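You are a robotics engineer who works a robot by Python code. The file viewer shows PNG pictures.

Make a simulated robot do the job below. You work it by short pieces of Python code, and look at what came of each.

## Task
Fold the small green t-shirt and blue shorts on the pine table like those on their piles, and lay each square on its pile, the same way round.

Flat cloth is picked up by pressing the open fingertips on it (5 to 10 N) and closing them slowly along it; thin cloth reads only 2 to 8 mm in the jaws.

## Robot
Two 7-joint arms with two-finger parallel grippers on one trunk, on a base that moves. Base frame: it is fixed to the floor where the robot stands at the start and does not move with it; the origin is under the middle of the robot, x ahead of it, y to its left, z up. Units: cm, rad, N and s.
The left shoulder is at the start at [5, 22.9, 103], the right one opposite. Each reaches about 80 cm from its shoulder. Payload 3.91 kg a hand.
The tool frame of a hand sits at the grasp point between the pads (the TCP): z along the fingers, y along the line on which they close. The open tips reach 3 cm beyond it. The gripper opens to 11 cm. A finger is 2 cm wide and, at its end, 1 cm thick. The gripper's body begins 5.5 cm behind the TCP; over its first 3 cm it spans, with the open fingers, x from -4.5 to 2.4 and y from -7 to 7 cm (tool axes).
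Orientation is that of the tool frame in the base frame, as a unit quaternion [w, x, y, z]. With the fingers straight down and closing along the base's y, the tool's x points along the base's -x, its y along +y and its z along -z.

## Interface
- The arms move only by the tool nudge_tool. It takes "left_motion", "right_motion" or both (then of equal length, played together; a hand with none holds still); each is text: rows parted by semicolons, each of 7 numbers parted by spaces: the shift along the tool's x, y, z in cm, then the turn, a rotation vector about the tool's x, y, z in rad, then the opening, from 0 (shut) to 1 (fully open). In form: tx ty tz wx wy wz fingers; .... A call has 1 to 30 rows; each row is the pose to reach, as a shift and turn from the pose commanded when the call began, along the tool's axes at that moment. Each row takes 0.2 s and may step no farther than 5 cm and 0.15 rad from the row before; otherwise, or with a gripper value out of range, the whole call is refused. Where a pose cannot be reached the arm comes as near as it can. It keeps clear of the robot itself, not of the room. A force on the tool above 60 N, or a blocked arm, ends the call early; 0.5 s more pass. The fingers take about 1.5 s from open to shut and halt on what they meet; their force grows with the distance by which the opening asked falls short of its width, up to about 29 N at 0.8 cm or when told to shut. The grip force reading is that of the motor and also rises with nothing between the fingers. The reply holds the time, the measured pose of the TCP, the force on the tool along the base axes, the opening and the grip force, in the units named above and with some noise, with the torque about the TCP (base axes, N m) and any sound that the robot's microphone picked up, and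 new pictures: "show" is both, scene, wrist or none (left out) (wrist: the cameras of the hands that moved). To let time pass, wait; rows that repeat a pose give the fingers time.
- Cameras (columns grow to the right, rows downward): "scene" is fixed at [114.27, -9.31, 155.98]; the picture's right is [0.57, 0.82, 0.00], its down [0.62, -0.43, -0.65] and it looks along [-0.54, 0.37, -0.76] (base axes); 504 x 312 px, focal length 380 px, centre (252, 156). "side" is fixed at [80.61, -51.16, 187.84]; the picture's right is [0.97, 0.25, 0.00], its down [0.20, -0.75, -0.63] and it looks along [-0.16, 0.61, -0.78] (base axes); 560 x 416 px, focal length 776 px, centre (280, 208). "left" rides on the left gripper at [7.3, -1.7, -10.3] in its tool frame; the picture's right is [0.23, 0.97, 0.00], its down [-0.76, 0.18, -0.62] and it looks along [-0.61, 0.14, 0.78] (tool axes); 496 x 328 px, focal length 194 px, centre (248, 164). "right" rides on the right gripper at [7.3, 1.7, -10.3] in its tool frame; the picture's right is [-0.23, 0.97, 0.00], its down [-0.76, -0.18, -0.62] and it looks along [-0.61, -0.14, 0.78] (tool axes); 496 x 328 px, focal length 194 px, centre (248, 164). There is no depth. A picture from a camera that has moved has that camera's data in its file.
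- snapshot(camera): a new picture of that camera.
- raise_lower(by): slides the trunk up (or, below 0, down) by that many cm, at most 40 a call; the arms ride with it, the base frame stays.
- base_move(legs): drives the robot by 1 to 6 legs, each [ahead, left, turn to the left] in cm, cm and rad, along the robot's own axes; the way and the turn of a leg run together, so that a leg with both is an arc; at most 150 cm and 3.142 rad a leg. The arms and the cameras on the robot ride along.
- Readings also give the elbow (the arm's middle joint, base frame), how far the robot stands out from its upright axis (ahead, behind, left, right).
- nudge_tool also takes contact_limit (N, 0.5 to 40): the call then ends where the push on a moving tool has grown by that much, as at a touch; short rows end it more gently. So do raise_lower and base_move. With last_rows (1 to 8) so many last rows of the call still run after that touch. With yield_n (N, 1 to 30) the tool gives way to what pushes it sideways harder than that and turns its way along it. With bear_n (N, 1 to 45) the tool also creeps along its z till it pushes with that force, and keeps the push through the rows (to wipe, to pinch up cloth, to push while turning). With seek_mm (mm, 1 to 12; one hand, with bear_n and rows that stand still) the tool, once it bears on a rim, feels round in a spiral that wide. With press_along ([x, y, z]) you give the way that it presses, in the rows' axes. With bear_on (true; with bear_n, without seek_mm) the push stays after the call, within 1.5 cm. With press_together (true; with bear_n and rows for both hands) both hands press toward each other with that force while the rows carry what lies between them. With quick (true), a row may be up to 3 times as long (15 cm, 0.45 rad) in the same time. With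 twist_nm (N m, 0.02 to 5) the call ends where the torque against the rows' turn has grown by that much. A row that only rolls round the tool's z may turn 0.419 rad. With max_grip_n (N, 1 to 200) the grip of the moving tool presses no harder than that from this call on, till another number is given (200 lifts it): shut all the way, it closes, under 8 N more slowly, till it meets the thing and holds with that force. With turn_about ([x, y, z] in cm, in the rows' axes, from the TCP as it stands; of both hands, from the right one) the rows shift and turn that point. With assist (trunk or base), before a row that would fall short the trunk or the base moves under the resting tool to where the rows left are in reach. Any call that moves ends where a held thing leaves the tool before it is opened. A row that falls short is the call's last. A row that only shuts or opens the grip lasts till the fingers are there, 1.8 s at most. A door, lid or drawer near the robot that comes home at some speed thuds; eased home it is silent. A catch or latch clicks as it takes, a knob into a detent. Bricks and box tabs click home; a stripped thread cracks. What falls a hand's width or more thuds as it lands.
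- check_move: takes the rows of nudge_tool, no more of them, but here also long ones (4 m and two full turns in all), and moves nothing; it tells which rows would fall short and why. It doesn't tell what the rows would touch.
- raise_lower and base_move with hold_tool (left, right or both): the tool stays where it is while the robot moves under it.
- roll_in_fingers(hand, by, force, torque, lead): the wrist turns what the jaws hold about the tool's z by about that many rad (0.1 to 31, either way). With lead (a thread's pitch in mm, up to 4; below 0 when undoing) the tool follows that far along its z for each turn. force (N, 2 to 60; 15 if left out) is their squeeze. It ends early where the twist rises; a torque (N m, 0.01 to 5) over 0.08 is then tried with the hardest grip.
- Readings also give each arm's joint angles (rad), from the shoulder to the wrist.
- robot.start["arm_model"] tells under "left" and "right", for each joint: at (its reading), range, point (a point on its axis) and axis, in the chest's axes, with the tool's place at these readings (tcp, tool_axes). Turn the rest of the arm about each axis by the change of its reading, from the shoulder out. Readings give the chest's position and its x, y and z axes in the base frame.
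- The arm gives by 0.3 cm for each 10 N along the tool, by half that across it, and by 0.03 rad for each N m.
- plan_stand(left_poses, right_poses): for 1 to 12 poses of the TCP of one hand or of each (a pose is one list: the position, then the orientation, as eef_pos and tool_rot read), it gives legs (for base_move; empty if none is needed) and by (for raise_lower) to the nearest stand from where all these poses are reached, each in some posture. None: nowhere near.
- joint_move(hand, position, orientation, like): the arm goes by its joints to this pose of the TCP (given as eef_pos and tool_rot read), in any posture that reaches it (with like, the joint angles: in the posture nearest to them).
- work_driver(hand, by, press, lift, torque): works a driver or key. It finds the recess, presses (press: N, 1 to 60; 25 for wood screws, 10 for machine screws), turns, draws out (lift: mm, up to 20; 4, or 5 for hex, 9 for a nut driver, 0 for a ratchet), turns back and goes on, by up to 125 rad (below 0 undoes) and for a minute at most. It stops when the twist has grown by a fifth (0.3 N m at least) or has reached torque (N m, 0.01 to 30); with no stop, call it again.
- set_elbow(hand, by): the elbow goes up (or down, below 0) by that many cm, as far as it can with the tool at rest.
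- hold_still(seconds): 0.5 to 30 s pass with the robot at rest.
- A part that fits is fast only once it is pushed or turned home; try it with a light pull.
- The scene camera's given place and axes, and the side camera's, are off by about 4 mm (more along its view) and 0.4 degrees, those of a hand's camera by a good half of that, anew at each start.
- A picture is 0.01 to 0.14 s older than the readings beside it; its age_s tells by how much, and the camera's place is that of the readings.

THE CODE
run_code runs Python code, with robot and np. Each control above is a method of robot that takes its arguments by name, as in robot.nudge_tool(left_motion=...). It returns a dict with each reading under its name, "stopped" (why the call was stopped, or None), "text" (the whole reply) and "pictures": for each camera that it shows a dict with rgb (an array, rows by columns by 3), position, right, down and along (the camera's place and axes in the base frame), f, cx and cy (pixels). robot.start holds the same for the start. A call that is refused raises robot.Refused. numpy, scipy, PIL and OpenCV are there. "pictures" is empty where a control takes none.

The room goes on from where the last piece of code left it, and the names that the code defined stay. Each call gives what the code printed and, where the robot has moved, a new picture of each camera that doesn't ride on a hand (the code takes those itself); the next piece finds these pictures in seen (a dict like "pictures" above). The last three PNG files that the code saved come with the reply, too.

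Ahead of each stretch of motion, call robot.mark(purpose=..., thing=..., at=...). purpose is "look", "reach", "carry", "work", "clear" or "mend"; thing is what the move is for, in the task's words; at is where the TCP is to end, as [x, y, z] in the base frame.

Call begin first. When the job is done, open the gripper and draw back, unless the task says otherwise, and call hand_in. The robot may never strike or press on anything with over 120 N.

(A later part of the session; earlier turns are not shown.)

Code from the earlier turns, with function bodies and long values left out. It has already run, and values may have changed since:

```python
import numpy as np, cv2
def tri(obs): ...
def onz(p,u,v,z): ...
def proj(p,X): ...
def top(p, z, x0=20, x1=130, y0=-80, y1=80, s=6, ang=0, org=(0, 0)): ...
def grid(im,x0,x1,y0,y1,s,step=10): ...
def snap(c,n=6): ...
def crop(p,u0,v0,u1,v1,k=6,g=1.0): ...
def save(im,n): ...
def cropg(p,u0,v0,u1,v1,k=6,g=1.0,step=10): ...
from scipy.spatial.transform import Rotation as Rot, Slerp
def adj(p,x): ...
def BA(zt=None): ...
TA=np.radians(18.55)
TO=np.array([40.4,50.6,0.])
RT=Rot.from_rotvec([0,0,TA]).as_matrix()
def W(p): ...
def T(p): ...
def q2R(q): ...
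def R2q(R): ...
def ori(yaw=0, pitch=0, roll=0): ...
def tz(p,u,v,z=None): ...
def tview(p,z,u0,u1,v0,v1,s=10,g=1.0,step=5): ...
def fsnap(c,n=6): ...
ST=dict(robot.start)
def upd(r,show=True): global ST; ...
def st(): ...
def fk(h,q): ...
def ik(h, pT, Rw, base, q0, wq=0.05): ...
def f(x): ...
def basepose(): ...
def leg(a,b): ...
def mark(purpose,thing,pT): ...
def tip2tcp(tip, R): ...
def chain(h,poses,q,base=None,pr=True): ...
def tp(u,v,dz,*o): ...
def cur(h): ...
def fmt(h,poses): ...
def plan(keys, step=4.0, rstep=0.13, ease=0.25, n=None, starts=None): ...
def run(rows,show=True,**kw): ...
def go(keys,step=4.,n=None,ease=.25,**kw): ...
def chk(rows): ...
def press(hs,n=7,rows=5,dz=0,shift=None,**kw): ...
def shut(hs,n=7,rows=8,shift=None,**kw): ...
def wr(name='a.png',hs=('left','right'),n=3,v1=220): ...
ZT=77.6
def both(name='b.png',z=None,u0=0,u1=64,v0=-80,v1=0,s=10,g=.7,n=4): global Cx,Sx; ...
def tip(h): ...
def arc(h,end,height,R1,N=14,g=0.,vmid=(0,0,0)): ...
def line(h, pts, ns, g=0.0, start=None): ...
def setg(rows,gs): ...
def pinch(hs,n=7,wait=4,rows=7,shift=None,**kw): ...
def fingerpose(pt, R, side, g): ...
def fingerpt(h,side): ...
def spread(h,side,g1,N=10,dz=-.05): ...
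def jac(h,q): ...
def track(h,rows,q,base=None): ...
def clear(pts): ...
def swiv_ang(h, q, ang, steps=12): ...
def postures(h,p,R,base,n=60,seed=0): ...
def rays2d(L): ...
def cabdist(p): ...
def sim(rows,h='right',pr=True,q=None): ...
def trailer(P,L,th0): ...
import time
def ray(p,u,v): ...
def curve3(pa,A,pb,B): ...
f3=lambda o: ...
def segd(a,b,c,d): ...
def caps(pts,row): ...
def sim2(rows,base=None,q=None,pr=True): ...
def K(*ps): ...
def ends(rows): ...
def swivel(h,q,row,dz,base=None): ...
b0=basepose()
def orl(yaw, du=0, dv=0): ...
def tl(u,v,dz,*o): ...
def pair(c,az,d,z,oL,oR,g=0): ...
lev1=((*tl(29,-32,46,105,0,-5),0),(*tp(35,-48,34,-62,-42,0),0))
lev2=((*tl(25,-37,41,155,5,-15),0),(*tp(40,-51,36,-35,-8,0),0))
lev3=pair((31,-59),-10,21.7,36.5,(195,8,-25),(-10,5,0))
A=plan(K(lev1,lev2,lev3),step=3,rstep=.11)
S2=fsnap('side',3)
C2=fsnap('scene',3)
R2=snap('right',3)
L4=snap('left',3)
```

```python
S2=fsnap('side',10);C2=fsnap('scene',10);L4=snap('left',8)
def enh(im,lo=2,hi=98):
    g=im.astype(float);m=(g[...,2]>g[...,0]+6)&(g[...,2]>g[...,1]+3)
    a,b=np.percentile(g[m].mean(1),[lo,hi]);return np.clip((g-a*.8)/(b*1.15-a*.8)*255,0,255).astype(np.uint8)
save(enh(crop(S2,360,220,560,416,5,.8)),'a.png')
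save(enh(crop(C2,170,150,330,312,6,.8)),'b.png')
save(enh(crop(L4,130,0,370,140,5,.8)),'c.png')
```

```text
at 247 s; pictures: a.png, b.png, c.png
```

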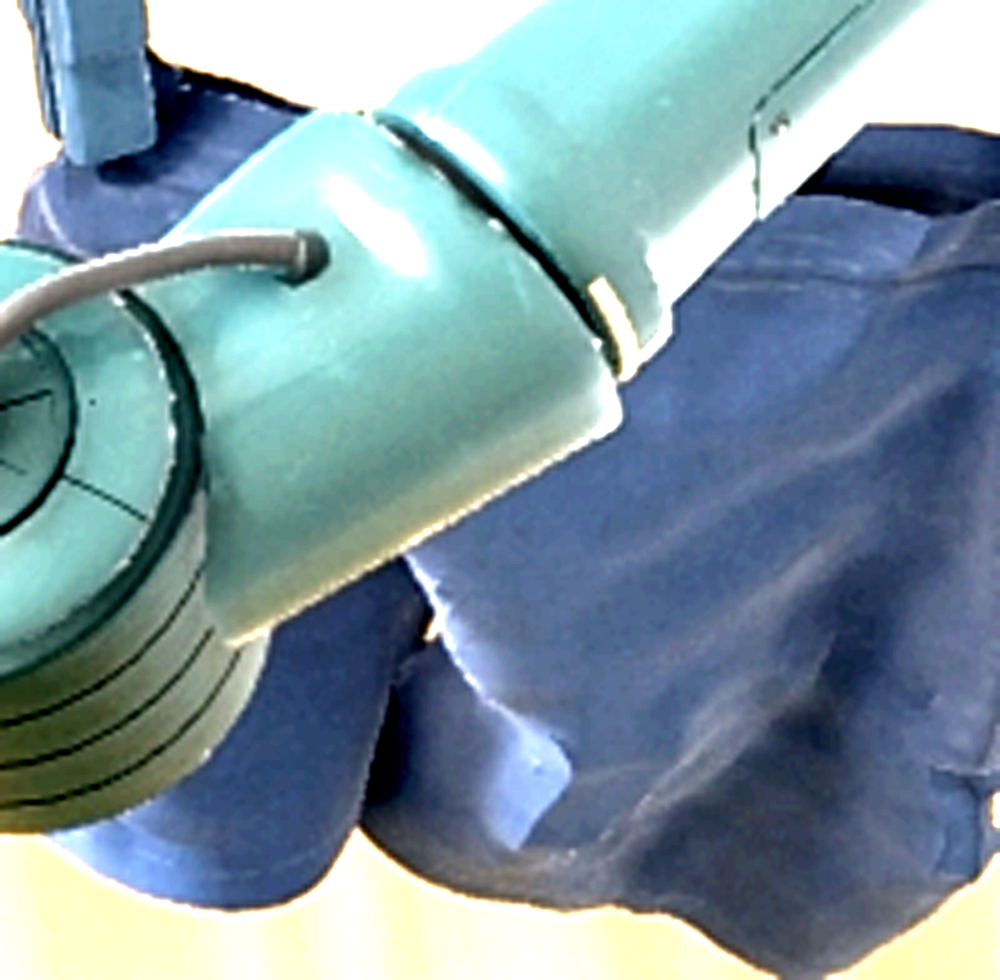

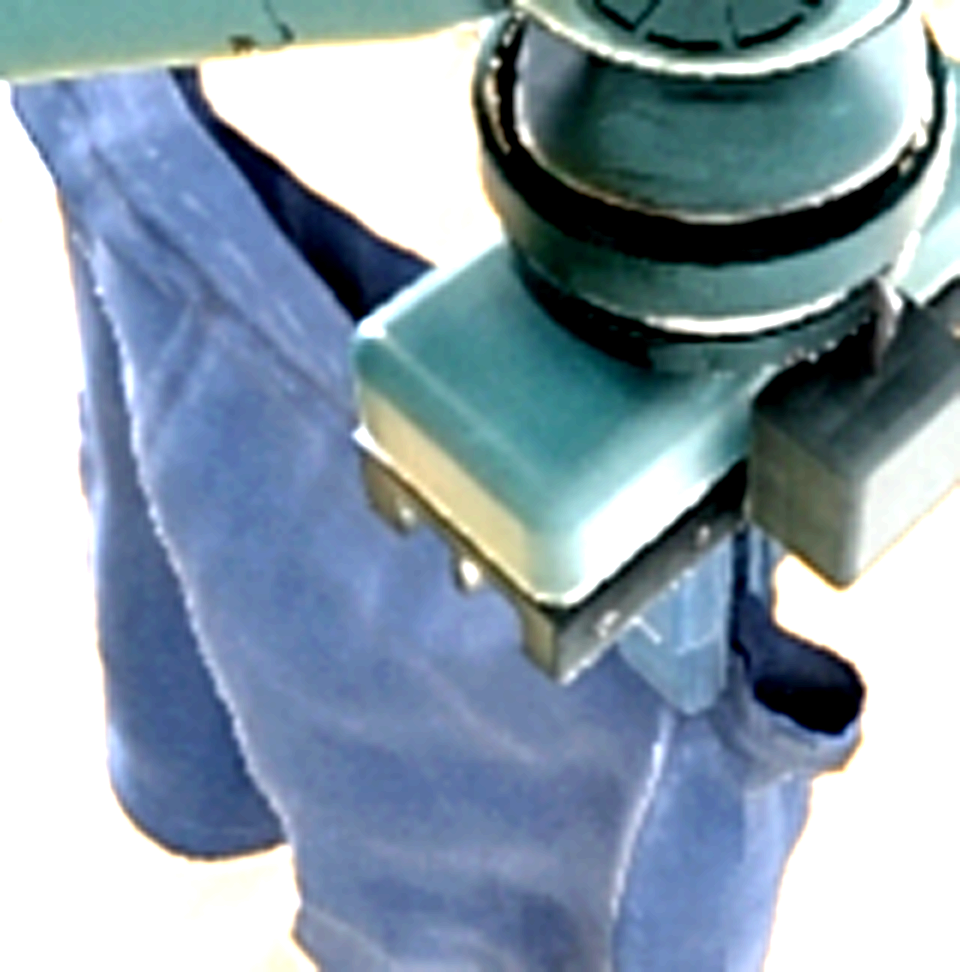

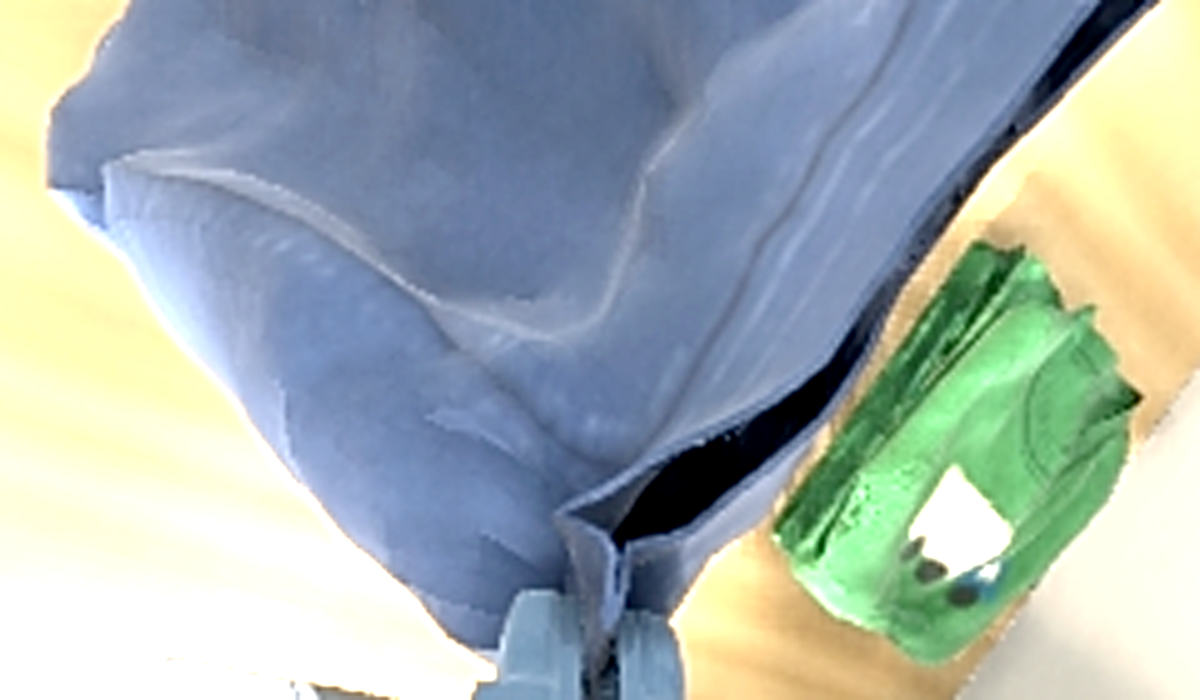

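```python
print('A leg bottom',f3([(S2,407,402),(C2,202,293)]))
print('B inner hem',f3([(S2,463,390),(C2,219,307)]))
print(tip('left')-[0,0,ZT],tip('right')-[0,0,ZT])
q={h:np.array(ST[h+'_joint angles']) for h in('left','right')};e={h:(*cur(h),0) for h in q}
for dz in(-9,-12):
    q2=dict(q);q2['left']=swivel('left',q['left'],e['left'],dz);print(q2['left'].round(2))
    C=plan(K(pair((31,-56),-10,21.7,31.5,(197,8,-22),(-10,4,0)),pair((31,-43),-8,21.7,17,(205,8,-12),(-8,4,0)),pair((31,-27),-7,21.7,3,(215,8,0),(-7,6,3))),step=2.5);q4=sim2(C,None,q2)
```

```text
A leg bottom (array([ 26.7 , -63.15,   6.06]), array([0.15, 0.15]))
B inner hem (array([ 33.04, -64.97,  13.09]), array([0.01, 0.01]))
[ 20.47319931 -57.1620582   36.49398344] [ 41.69034736 -60.78750903  36.61158145]
[ 2.01 -0.19 -1.52  1.46 -1.34  1.16  1.97]
l err 0.0 min [ 1.67 -0.18 -2.31  1.48 -2.02  0.94  1.98] max [ 2.    0.28 -1.53  2.06 -1.35  1.16  2.55] end [ 1.67  0.28 -2.31  2.05 -2.02  0.94  2.55] elb [ 21.  -3. 122.] 
r err 0.0 min [ 1.3  -0.08 -1.74  0.81 -1.73  1.18 -2.39] max [ 1.87  0.72 -1.56  1.4  -1.46  1.77 -2.02] end [ 1.3  -0.08 -1.74  0.81 -1.73  1.18 -2.07] elb [ 21. -51. 111.] cab 19
  arm gap 4.1 row 22 / 23
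[ 1.9  -0.2  -1.42  1.46 -1.47  1.27  1.99]
l err 0.0 min [ 1.53 -0.19 -2.16  1.48 -2.07  1.1   2.  ] max [ 1.89  0.38 -1.43  2.06 -1.47  1.26  2.45] end [ 1.53  0.38 -2.16  2.05 -2.07  1.1   2.45] elb [ 20.   0. 118.] 
r err 0.0 min [ 1.3  -0.08 -1.74  0.81 -1.73  1.18 -2.39] max [ 1.87  0.72 -1.56  1.4  -1.46  1.77 -2.02] end [ 1.3  -0.08 -1.74  0.81 -1.73  1.18 -2.07] elb [ 21. -51. 111.] cab 19
  arm gap 4.1 row 22 / 23
at 247 s; pictures: none, as the robot has not moved
```

```python
C=plan(K(pair((31,-59),-10,21.7,32,(196,8,-24),(-10,4,0)),pair((31.2,-50),-9,21.7,23.5,(201,8,-17),(-9,4,0))),step=2.2)
mark('work','blue shorts',C['right'][-1][0])
upd(robot.set_elbow(hand='left',by=-11))
C=plan(K(pair((31,-59),-10,21.7,32,(196,8,-24),(-10,4,0)),pair((31.2,-50),-9,21.7,23.5,(201,8,-17),(-9,4,0))),step=2.2)
sim2(C);r=run(C)
S2=fsnap('side',4);C2=fsnap('scene',4);R2=snap('right',3);L4=snap('left',3)
save(np.hstack([crop(S2,300,100,560,416,3,.5),np.pad(crop(C2,100,0,400,312,3,.5),((0,12),(0,0),(0,0)))]),'a.png')
save(np.vstack([crop(R2,0,0,496,220,2.4,.6),crop(L4,0,0,496,220,2.4,.6)]),'b.png')
```

```text
left tcp [ 20.02 -55.87 116.74] F [1.8, 0.3, -0.2] w 0.33 g 8.2 elb [ 19. -18. 131.] q [ 1.94 -0.19 -1.46  1.46 -1.41  1.23  1.97]
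right tcp [ 41.41 -60.77 117.19] F [-2.0, 0.1, -1.5] w 0.36 g 8.3 elb [ 14.6 -74.8 127.6] q [ 1.88  0.72 -1.56  1.28 -1.46  1.78 -2.4 ]
base [-13.8 -33. ] 0.1 chest z 119.98 out [59.0, 30.0, 30.0, 48.0] t 248.9
l err 0.0 min [ 1.82 -0.2  -1.71  1.47 -1.57  1.12  1.99] max [ 1.93 -0.02 -1.48  1.79 -1.42  1.22  2.2 ] end [ 1.82 -0.02 -1.71  1.79 -1.57  1.12  2.2 ] elb [ 21. -13. 127.] 
r err 0.0 min [ 1.67  0.6  -1.63  1.29 -1.54  1.54 -2.4 ] max [ 1.87  0.75 -1.56  1.4  -1.46  1.76 -2.19] end [ 1.67  0.6  -1.63  1.39 -1.54  1.54 -2.19] elb [ 18. -72. 122.] cab 19
  arm gap 4.8 row 9 / 10
left tcp [ 20.11 -47.47 103.87] F [3.0, 0.6, 0.0] w 0.33 g 7.9 elb [ 21.1 -12.5 127.1] q [ 1.81 -0.01 -1.71  1.79 -1.58  1.12  2.2 ]
right tcp [ 41.71 -51.7  104.02] F [-2.6, 0.0, -1.3] w 0.36 g 8.0 elb [ 17.9 -71.6 122.1] q [ 1.66  0.6  -1.61  1.38 -1.56  1.55 -2.19]
base [-13.8 -33. ] 0.1 chest z 119.98 out [60.0, 30.0, 30.0, 45.0] t 251.6
 err left [ 0.04 -0.05 -0.07] 0.008 rows 10
 err right [ 0.    0.   -0.07] 0.004 rows 10
["left joints allow a turn about the tool's z of: [5.061, -0.698]", "right joints allow a turn about the tool's z of: [5.236, -0.698]", 'stops so far: 1']
at 252 s; pictures: scene, side, a.png, b.png
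```

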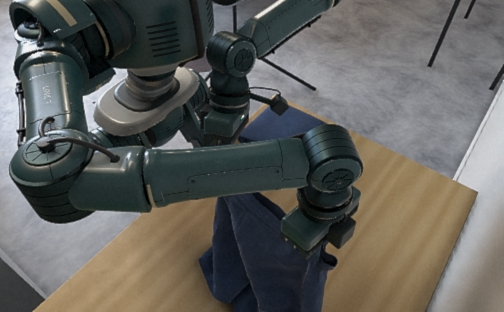

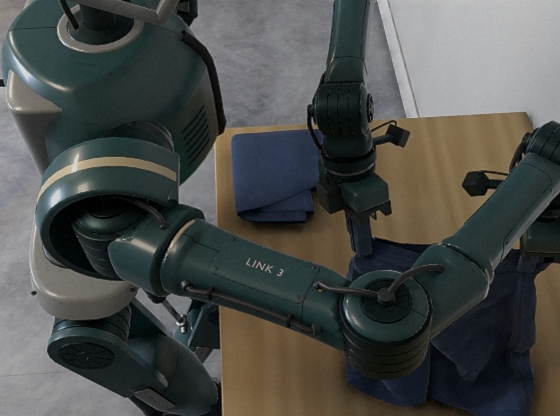

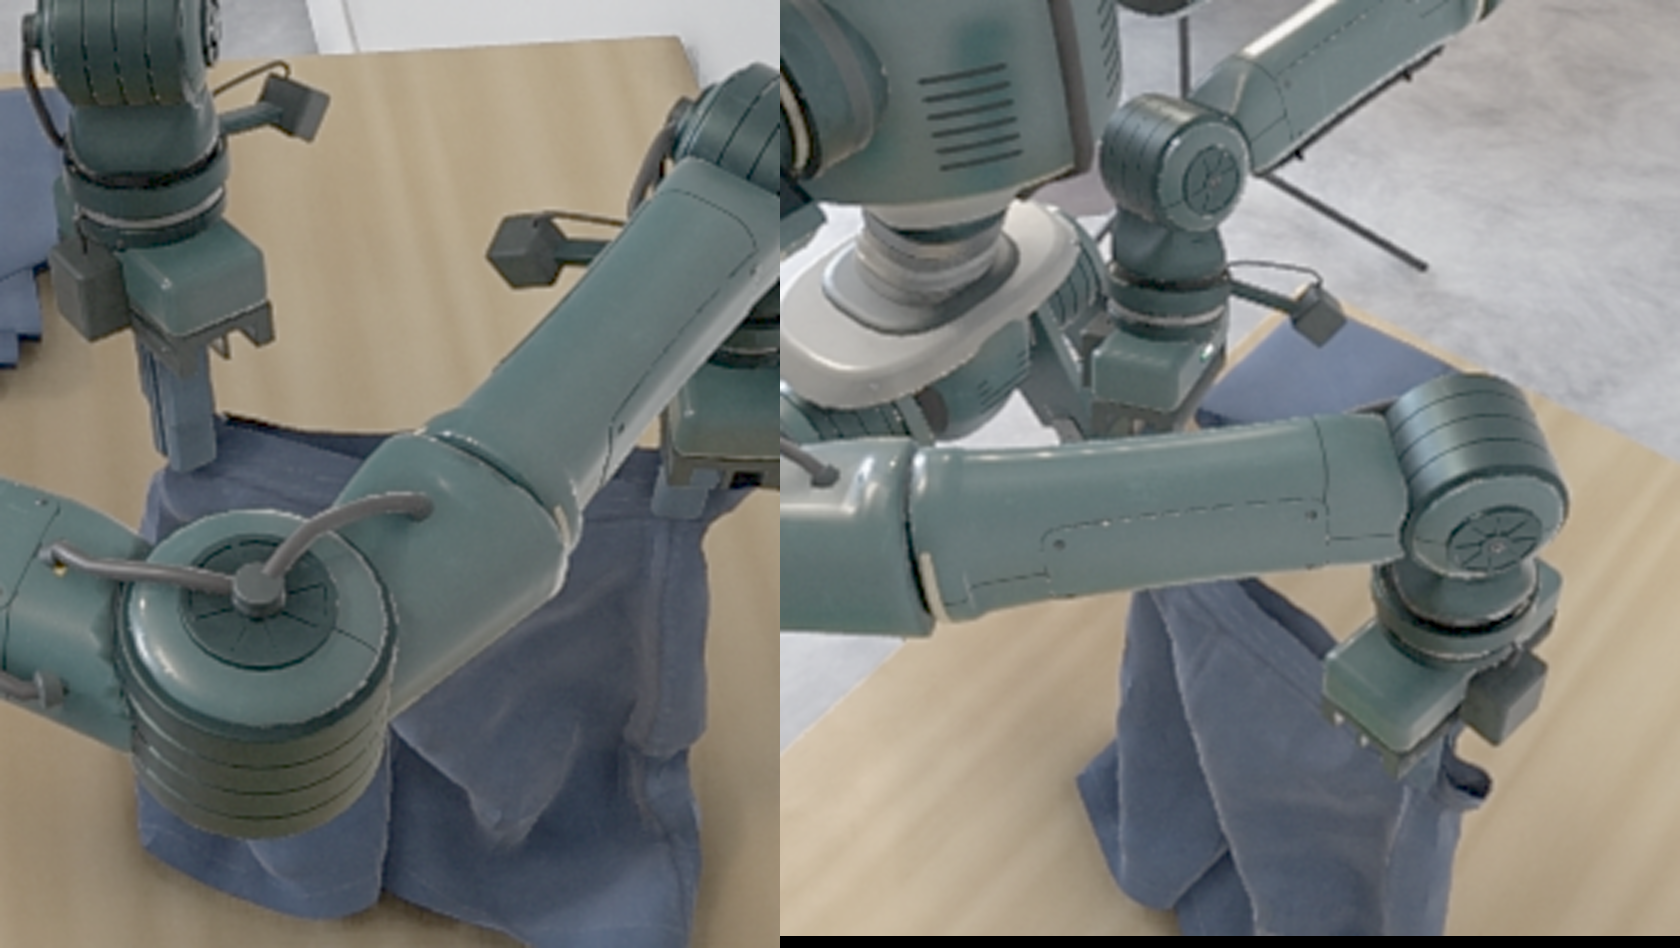

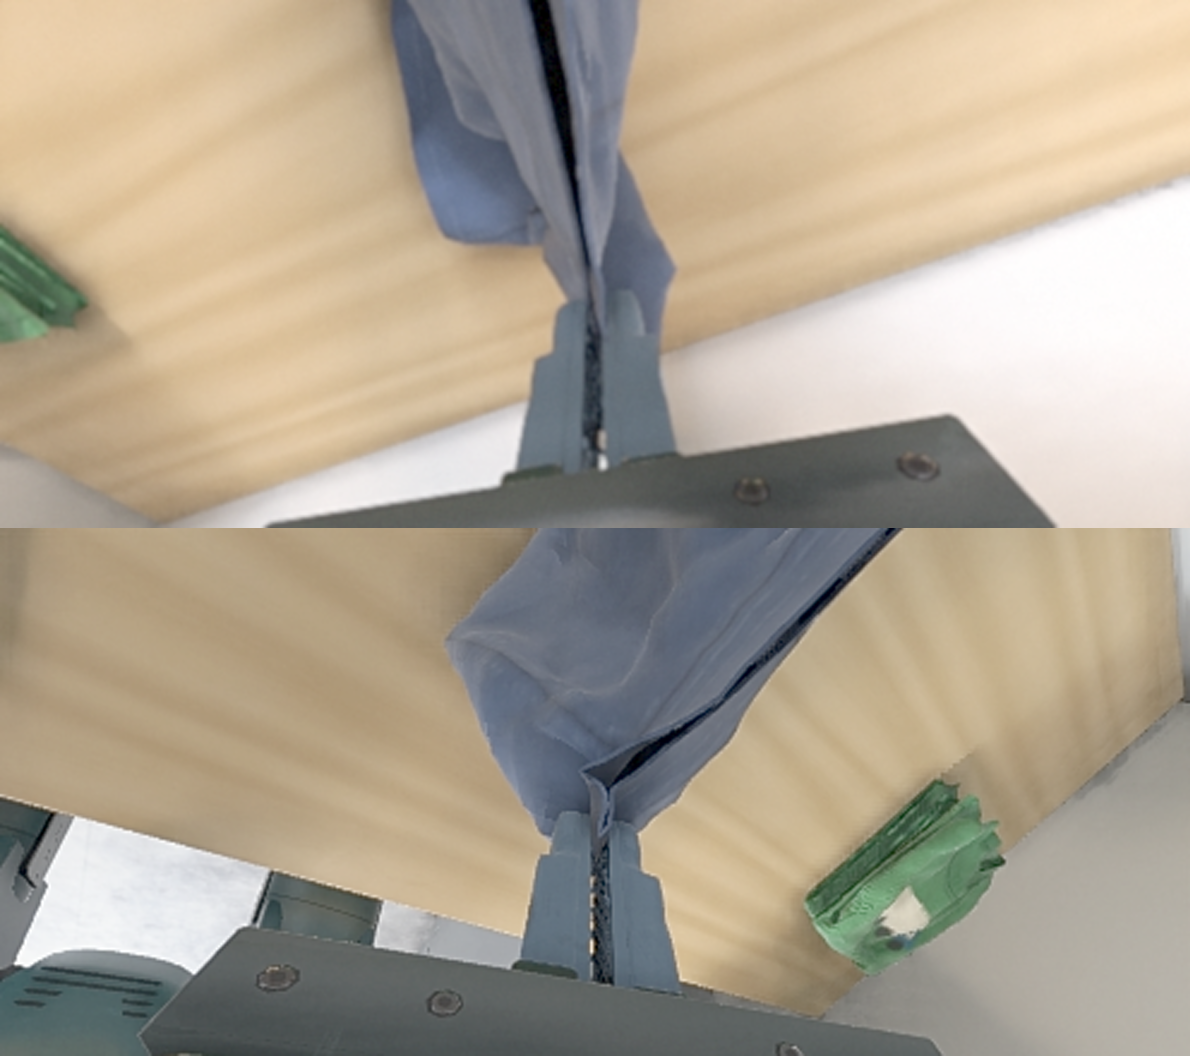

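```python
C=plan(K(pair((31.4,-39.5),-8,21.5,13,(208,8,-9),(-8,4,0)),pair((31.5,-27.5),-7,21.5,1.5,(215,6,0),(-7,6,0))),step=2.4)
sim2(C);mark('work','blue shorts',C['right'][-1][0]);r=run(C)
R2=snap('right',3);L4=snap('left',3)
both('a.png',ZT+.5,0,60,-75,-15,13,.55)
save(np.vstack([crop(R2,0,0,496,220,2.4,.6),crop(L4,0,0,496,220,2.4,.6)]),'b.png')
```

```text
l err 0.0 min [ 1.55 -0.01 -2.23  1.81 -2.01  1.    2.22] max [ 1.81  0.32 -1.72  2.   -1.6   1.12  2.43] end [ 1.55  0.32 -2.23  1.97 -2.01  1.    2.43] elb [ 21.  -2. 118.] 
r err 0.0 min [ 1.26 -0.14 -1.75  0.69 -1.76  1.19 -2.18] max [ 1.64  0.59 -1.61  1.39 -1.56  1.54 -2.04] end [ 1.26 -0.14 -1.75  0.69 -1.76  1.19 -2.11] elb [ 20. -49. 110.] cab 20
  arm gap 3.2 row 15 / 16
left tcp [ 20.45 -26.15  82.19] F [3.3, 0.2, 0.6] w 0.36 g 9.1 elb [ 20.6  -1.1 117.8] q [ 1.54  0.34 -2.2   1.98 -2.01  1.02  2.41]
right tcp [ 41.87 -28.83  82.15] F [-3.0, -0.4, -0.7] w 0.36 g 8.2 elb [ 20.1 -49.3 110.6] q [ 1.27 -0.15 -1.76  0.67 -1.73  1.19 -2.12]
base [-13.8 -33. ] 0.1 chest z 119.78 out [60.0, 30.0, 39.0, 30.0] t 255.5
 err left [-0.06  0.04  0.11] 0.006 rows 16
 err right [ 0.02 -0.02  0.07] 0.003 rows 16
["left joints allow a turn about the tool's z of: [5.585, -1.396]", "right joints allow a turn about the tool's z of: [5.061, -0.873]", 'stops so far: 1']
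at 256 s; pictures: scene, side, a.png, b.png
```

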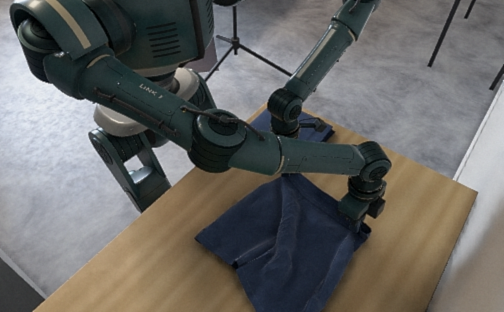

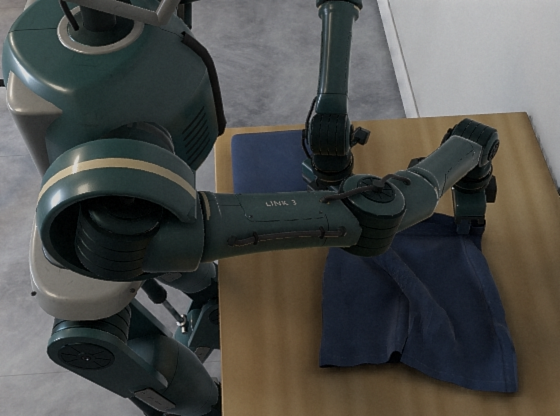

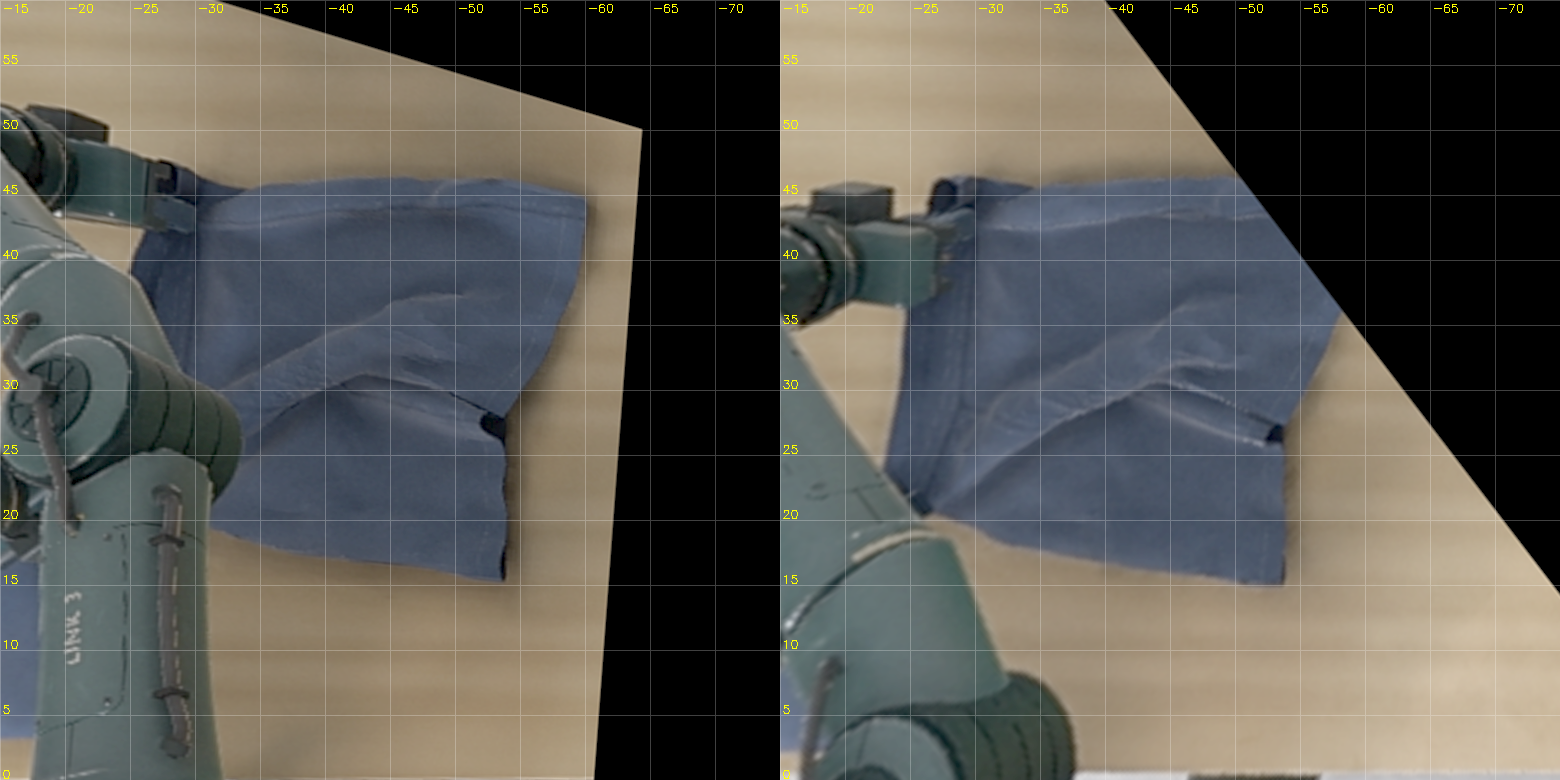

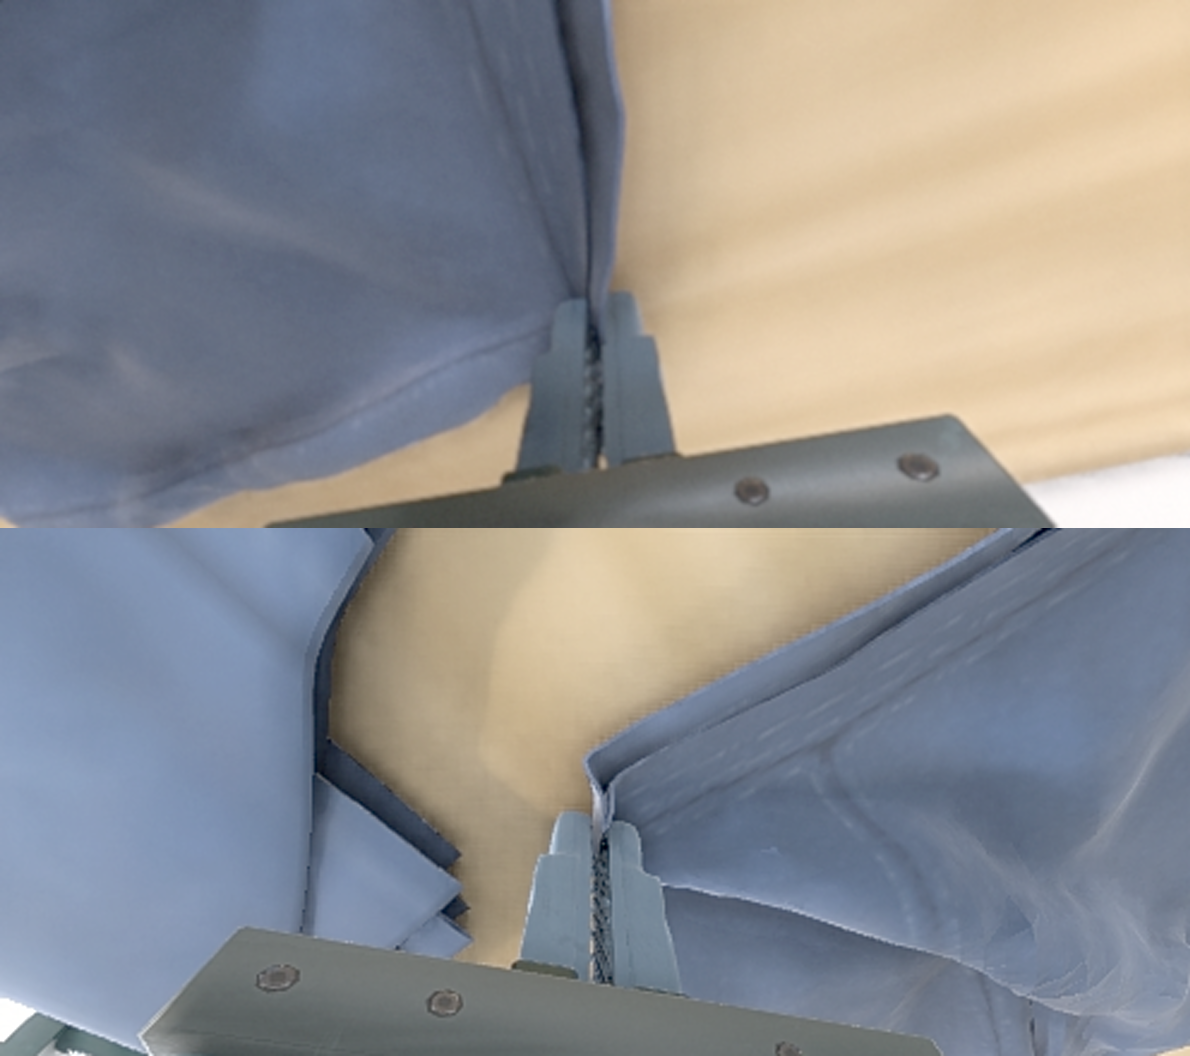

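```python
t0=tip('right');R0_=cur('right')[1]
rel=[(tip2tcp(t0+[0,.5*i,-.15*i],R0_),R0_,.08*i) for i in(1,2,3)]
B=plan({'right':[(*tl(41.5,-27.5,5.5,-10,6,0),.3),(*tl(30,-41,9,-50,0,0),.32),(*tl(18,-51.5,6,-92,0,0),.32)]},starts={'right':rel[-1]})
rows={'right':rel+B['right']};rows['left']=[(*cur('left'),0)]*len(rows['right']);sim2(rows)
mark('reach','blue shorts',rows['right'][-1][0])
r=run({'right':rows['right']})
R2=snap('right',4);L4=snap('left',3)
both('a.png',ZT+.5,0,60,-75,-15,13,.55)
save(np.vstack([crop(R2,0,0,496,220,2.4,.6),crop(L4,0,0,496,220,2.4,.6)]),'b.png')
save(tview(R2,ZT+.4,8,32,-62,-42,36,.6,2),'c.png')
```

```text
r err 0.0 min [ 1.26 -0.22 -1.82  0.58 -1.99  1.18 -2.15] max [ 1.44  0.93 -1.72  2.23 -1.7   1.37 -0.16] end [ 1.31  0.93 -1.82  2.23 -1.99  1.31 -0.16] elb [ 11. -79. 114.] cab 16
l err 0.0 min [ 1.54  0.34 -2.2   1.98 -2.01  1.02  2.41] max [ 1.54  0.34 -2.2   1.98 -2.01  1.02  2.41] end [ 1.54  0.34 -2.2   1.98 -2.01  1.02  2.41] elb [ 21.  -1. 118.] 
  arm gap 2.6 row 4 / 18
left tcp [ 20.42 -26.11  82.16] F [0.4, -0.1, 0.3] w 0.33 g 8.2 elb [ 20.6  -1.1 117.8] q [ 1.54  0.34 -2.2   1.98 -2.    1.02  2.4 ]
right tcp [ 18.09 -51.58  86.53] F [0.1, 0.8, -0.9] w 3.5 g 0.1 elb [ 10.5 -79.6 113.7] q [ 1.29  0.92 -1.8   2.22 -2.    1.32 -0.16]
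base [-13.8 -33. ] 0.1 chest z 119.78 out [40.0, 30.0, 39.0, 53.0] t 259.7
 err right [ 0.09 -0.08 -0.07] 0.002 rows 18
["right joints allow a turn about the tool's z of: [3.316, -2.967]", 'stops so far: 1']
at 260 s; pictures: scene, side, a.png, b.png, c.png
```

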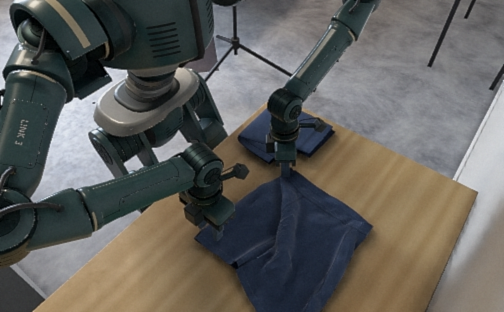

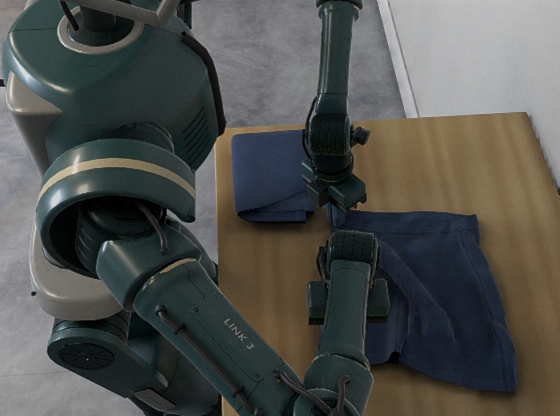

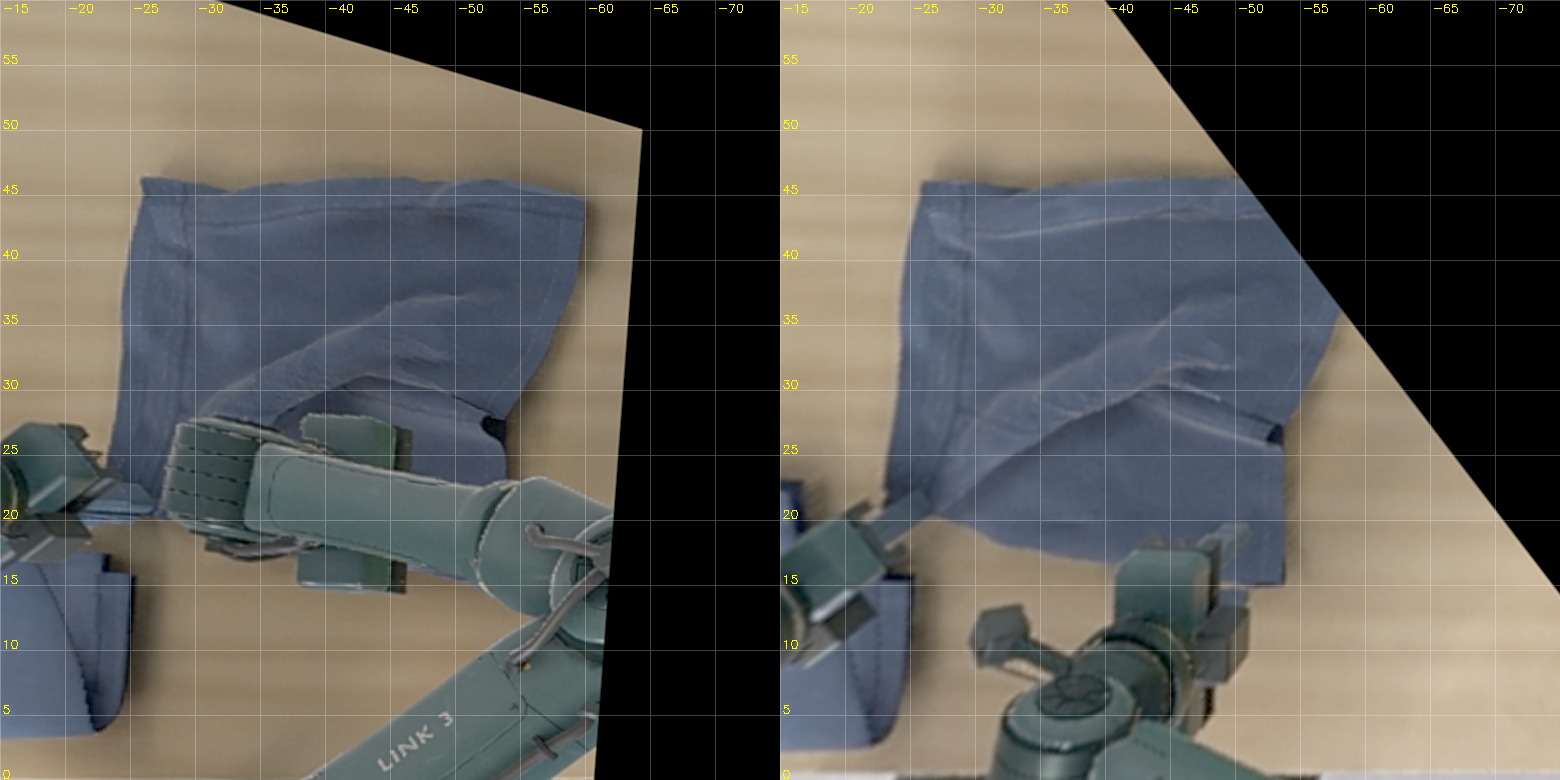

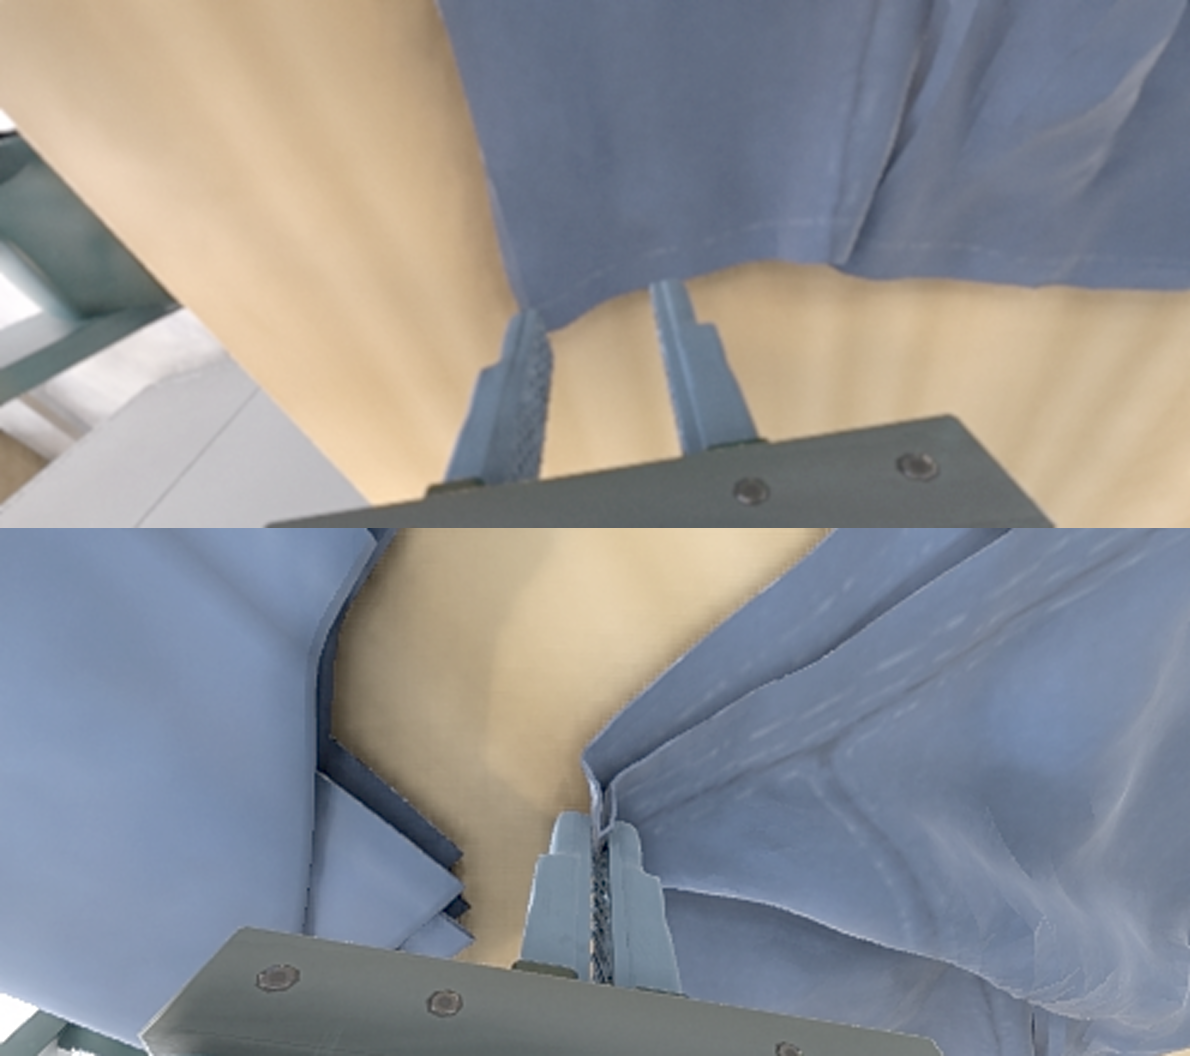

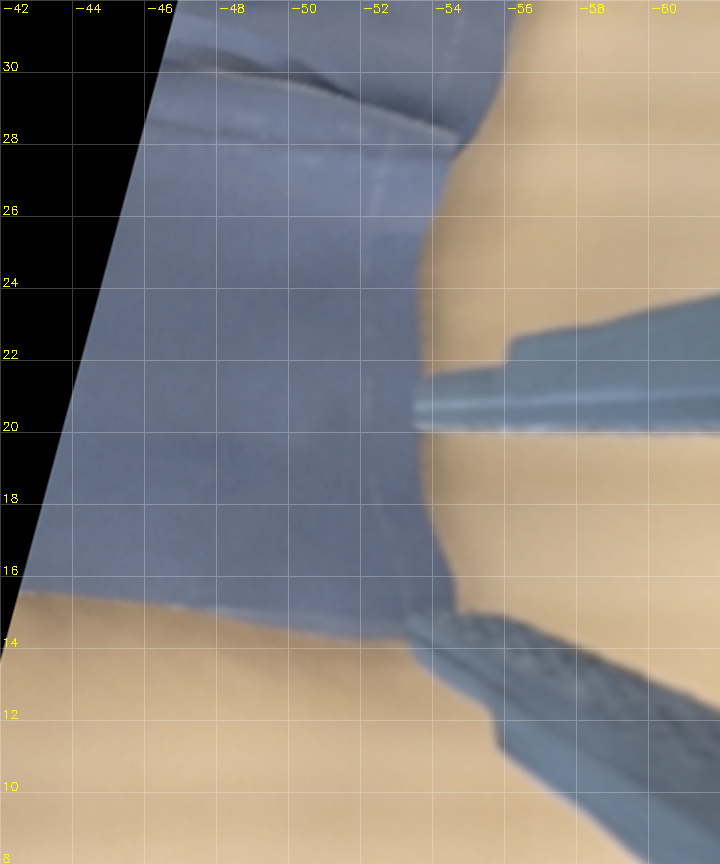

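```python
C2=fsnap('scene',12);S2=fsnap('side',8)
save(cropg(C2,185,205,265,285,13,.5),'a.png')
save(cropg(R2,170,0,400,160,5,.7,20),'b.png')
save(cropg(snap('left',6),230,100,496,240,4.5,.7,20),'c.png')
```

```text
Traceback (most recent call last):
  File "code112", line 4, in <module>
    save(cropg(snap('left',6),230,100,496,240,4.5,.7,20),'c.png')
         ~~~~~^^^^^^^^^^^^^^^^^^^^^^^^^^^^^^^^^^^^^^^^^^
  File "code5", line 5, in cropg
    cv2.line(im,((u-u0)*k,0),((u-u0)*k,8),(255,255,0),1);cv2.putText(im,str(u),((u-u0)*k-10,20),0,.35,(255,255,0),1)
    ~~~~~~~~^^^^^^^^^^^^^^^^^^^^^^^^^^^^^^^^^^^^^^^^^^^^
cv2.error: OpenCV(4.12.0) :-1: error: (-5:Bad argument) in function 'line'
> Overload resolution failed:
>  - Can't parse 'pt1'. Sequence item with index 0 has a wrong type
>  - Can't parse 'pt1'. Sequence item with index 0 has a wrong type
at 260 s; pictures: a.png, b.png
```

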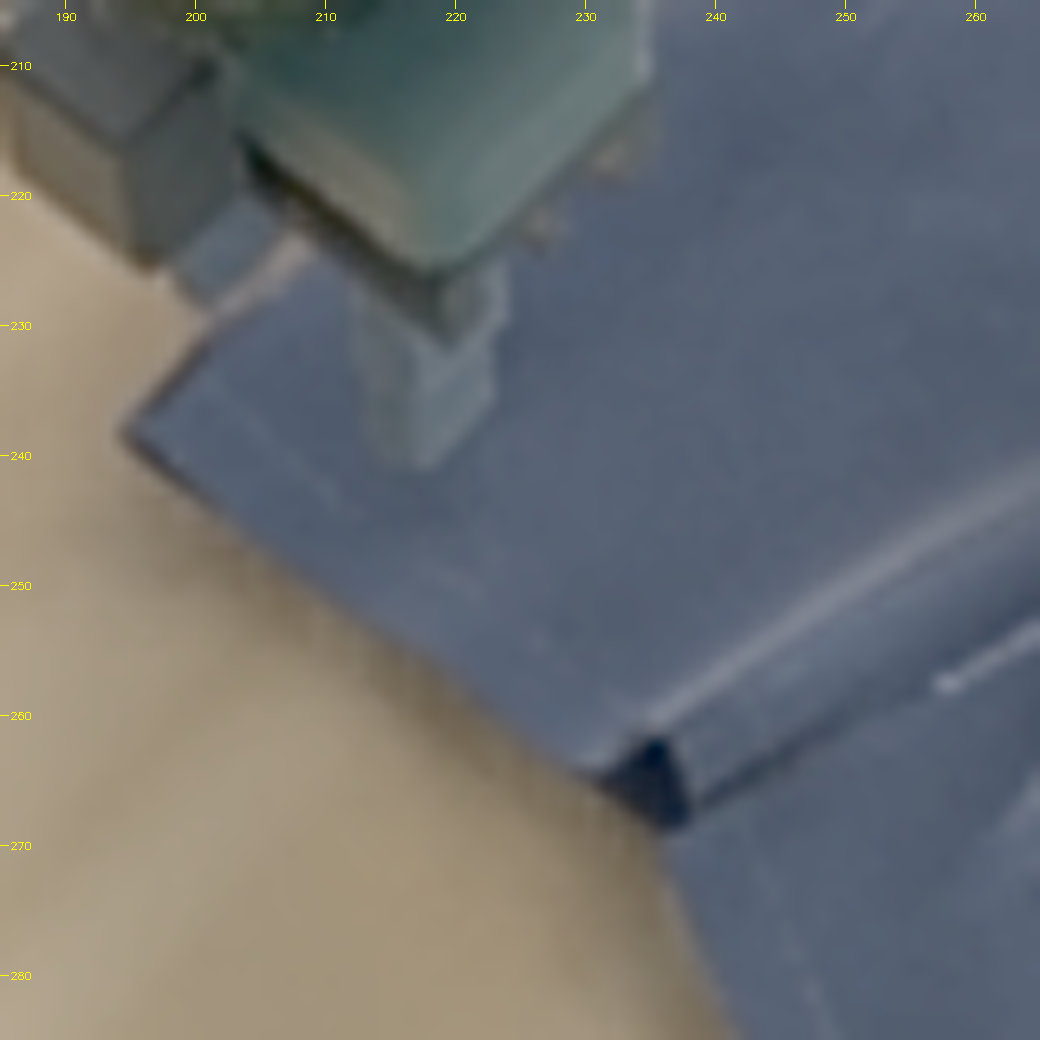

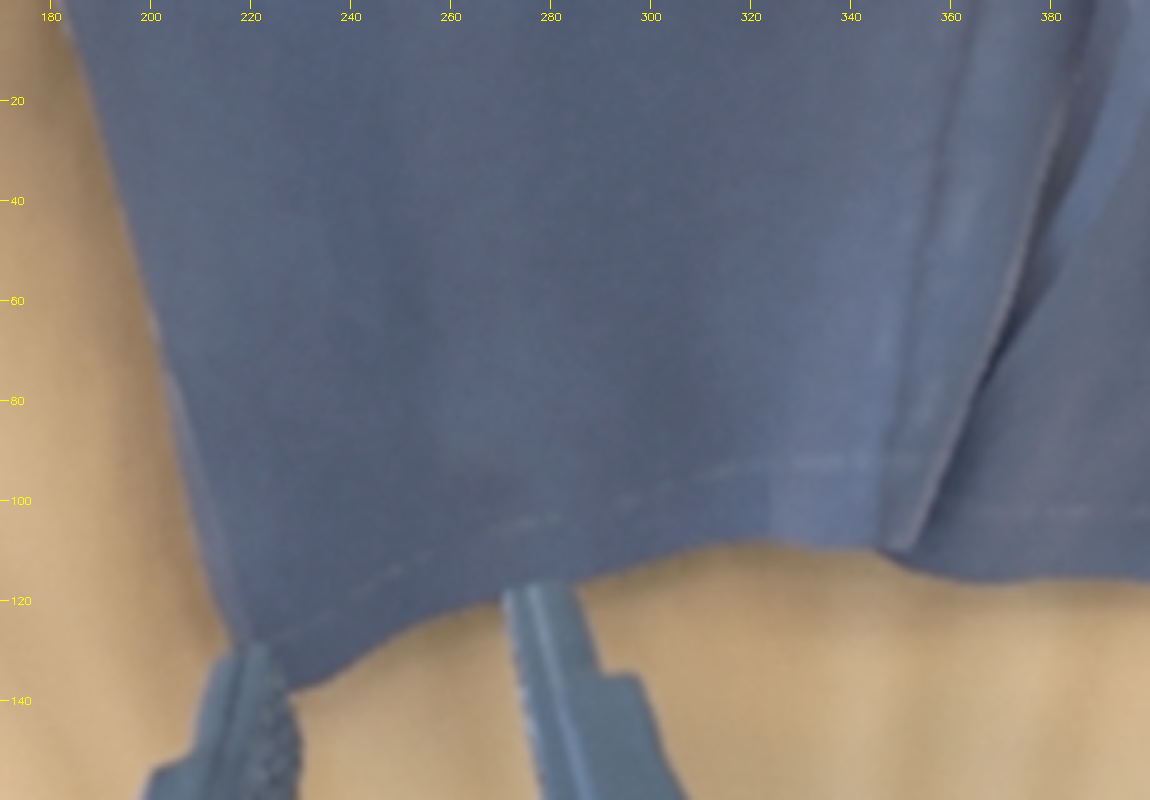

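```python
C2=fsnap('scene',20);S2=fsnap('side',20)
def enh2(im):
    g=im.astype(float).mean(2);b=cv2.GaussianBlur(g,(0,0),18);m=(im[...,2].astype(int)>im[...,0]+6)
    b=cv2.GaussianBlur(g*m,(0,0),18)/np.maximum(cv2.GaussianBlur(m*1.,(0,0),18),1e-3)
    o=np.clip(128+(g-b)*9,0,255).astype(np.uint8);out=im.copy();out[m]=o[m][:,None];return out
tv=lambda p,*a:top(p,*a,TA,TO[:2])
a=grid(enh2(tv(S2,ZT+.6,12,50,-62,-20,20)),12,50,-62,-20,20,5);b=grid(enh2(tv(C2,ZT+.6,12,50,-62,-20,20)),12,50,-62,-20,20,5)
save(np.hstack([a,b]),'a.png')
L4=snap('left',8);save(enh2(crop(L4,230,0,496,240,4,1)),'b.png')
print(f3([(C2,194.5,238),(R2,222,139)]),f3([(C2,235.5,261.5),(R2,345,110)]))
```

```text
(array([ 14.99, -53.92,   1.31]), array([0.33, 0.33])) (array([ 26.67, -53.23,   2.75]), array([0.07, 0.07]))
at 260 s; pictures: a.png, b.png
```

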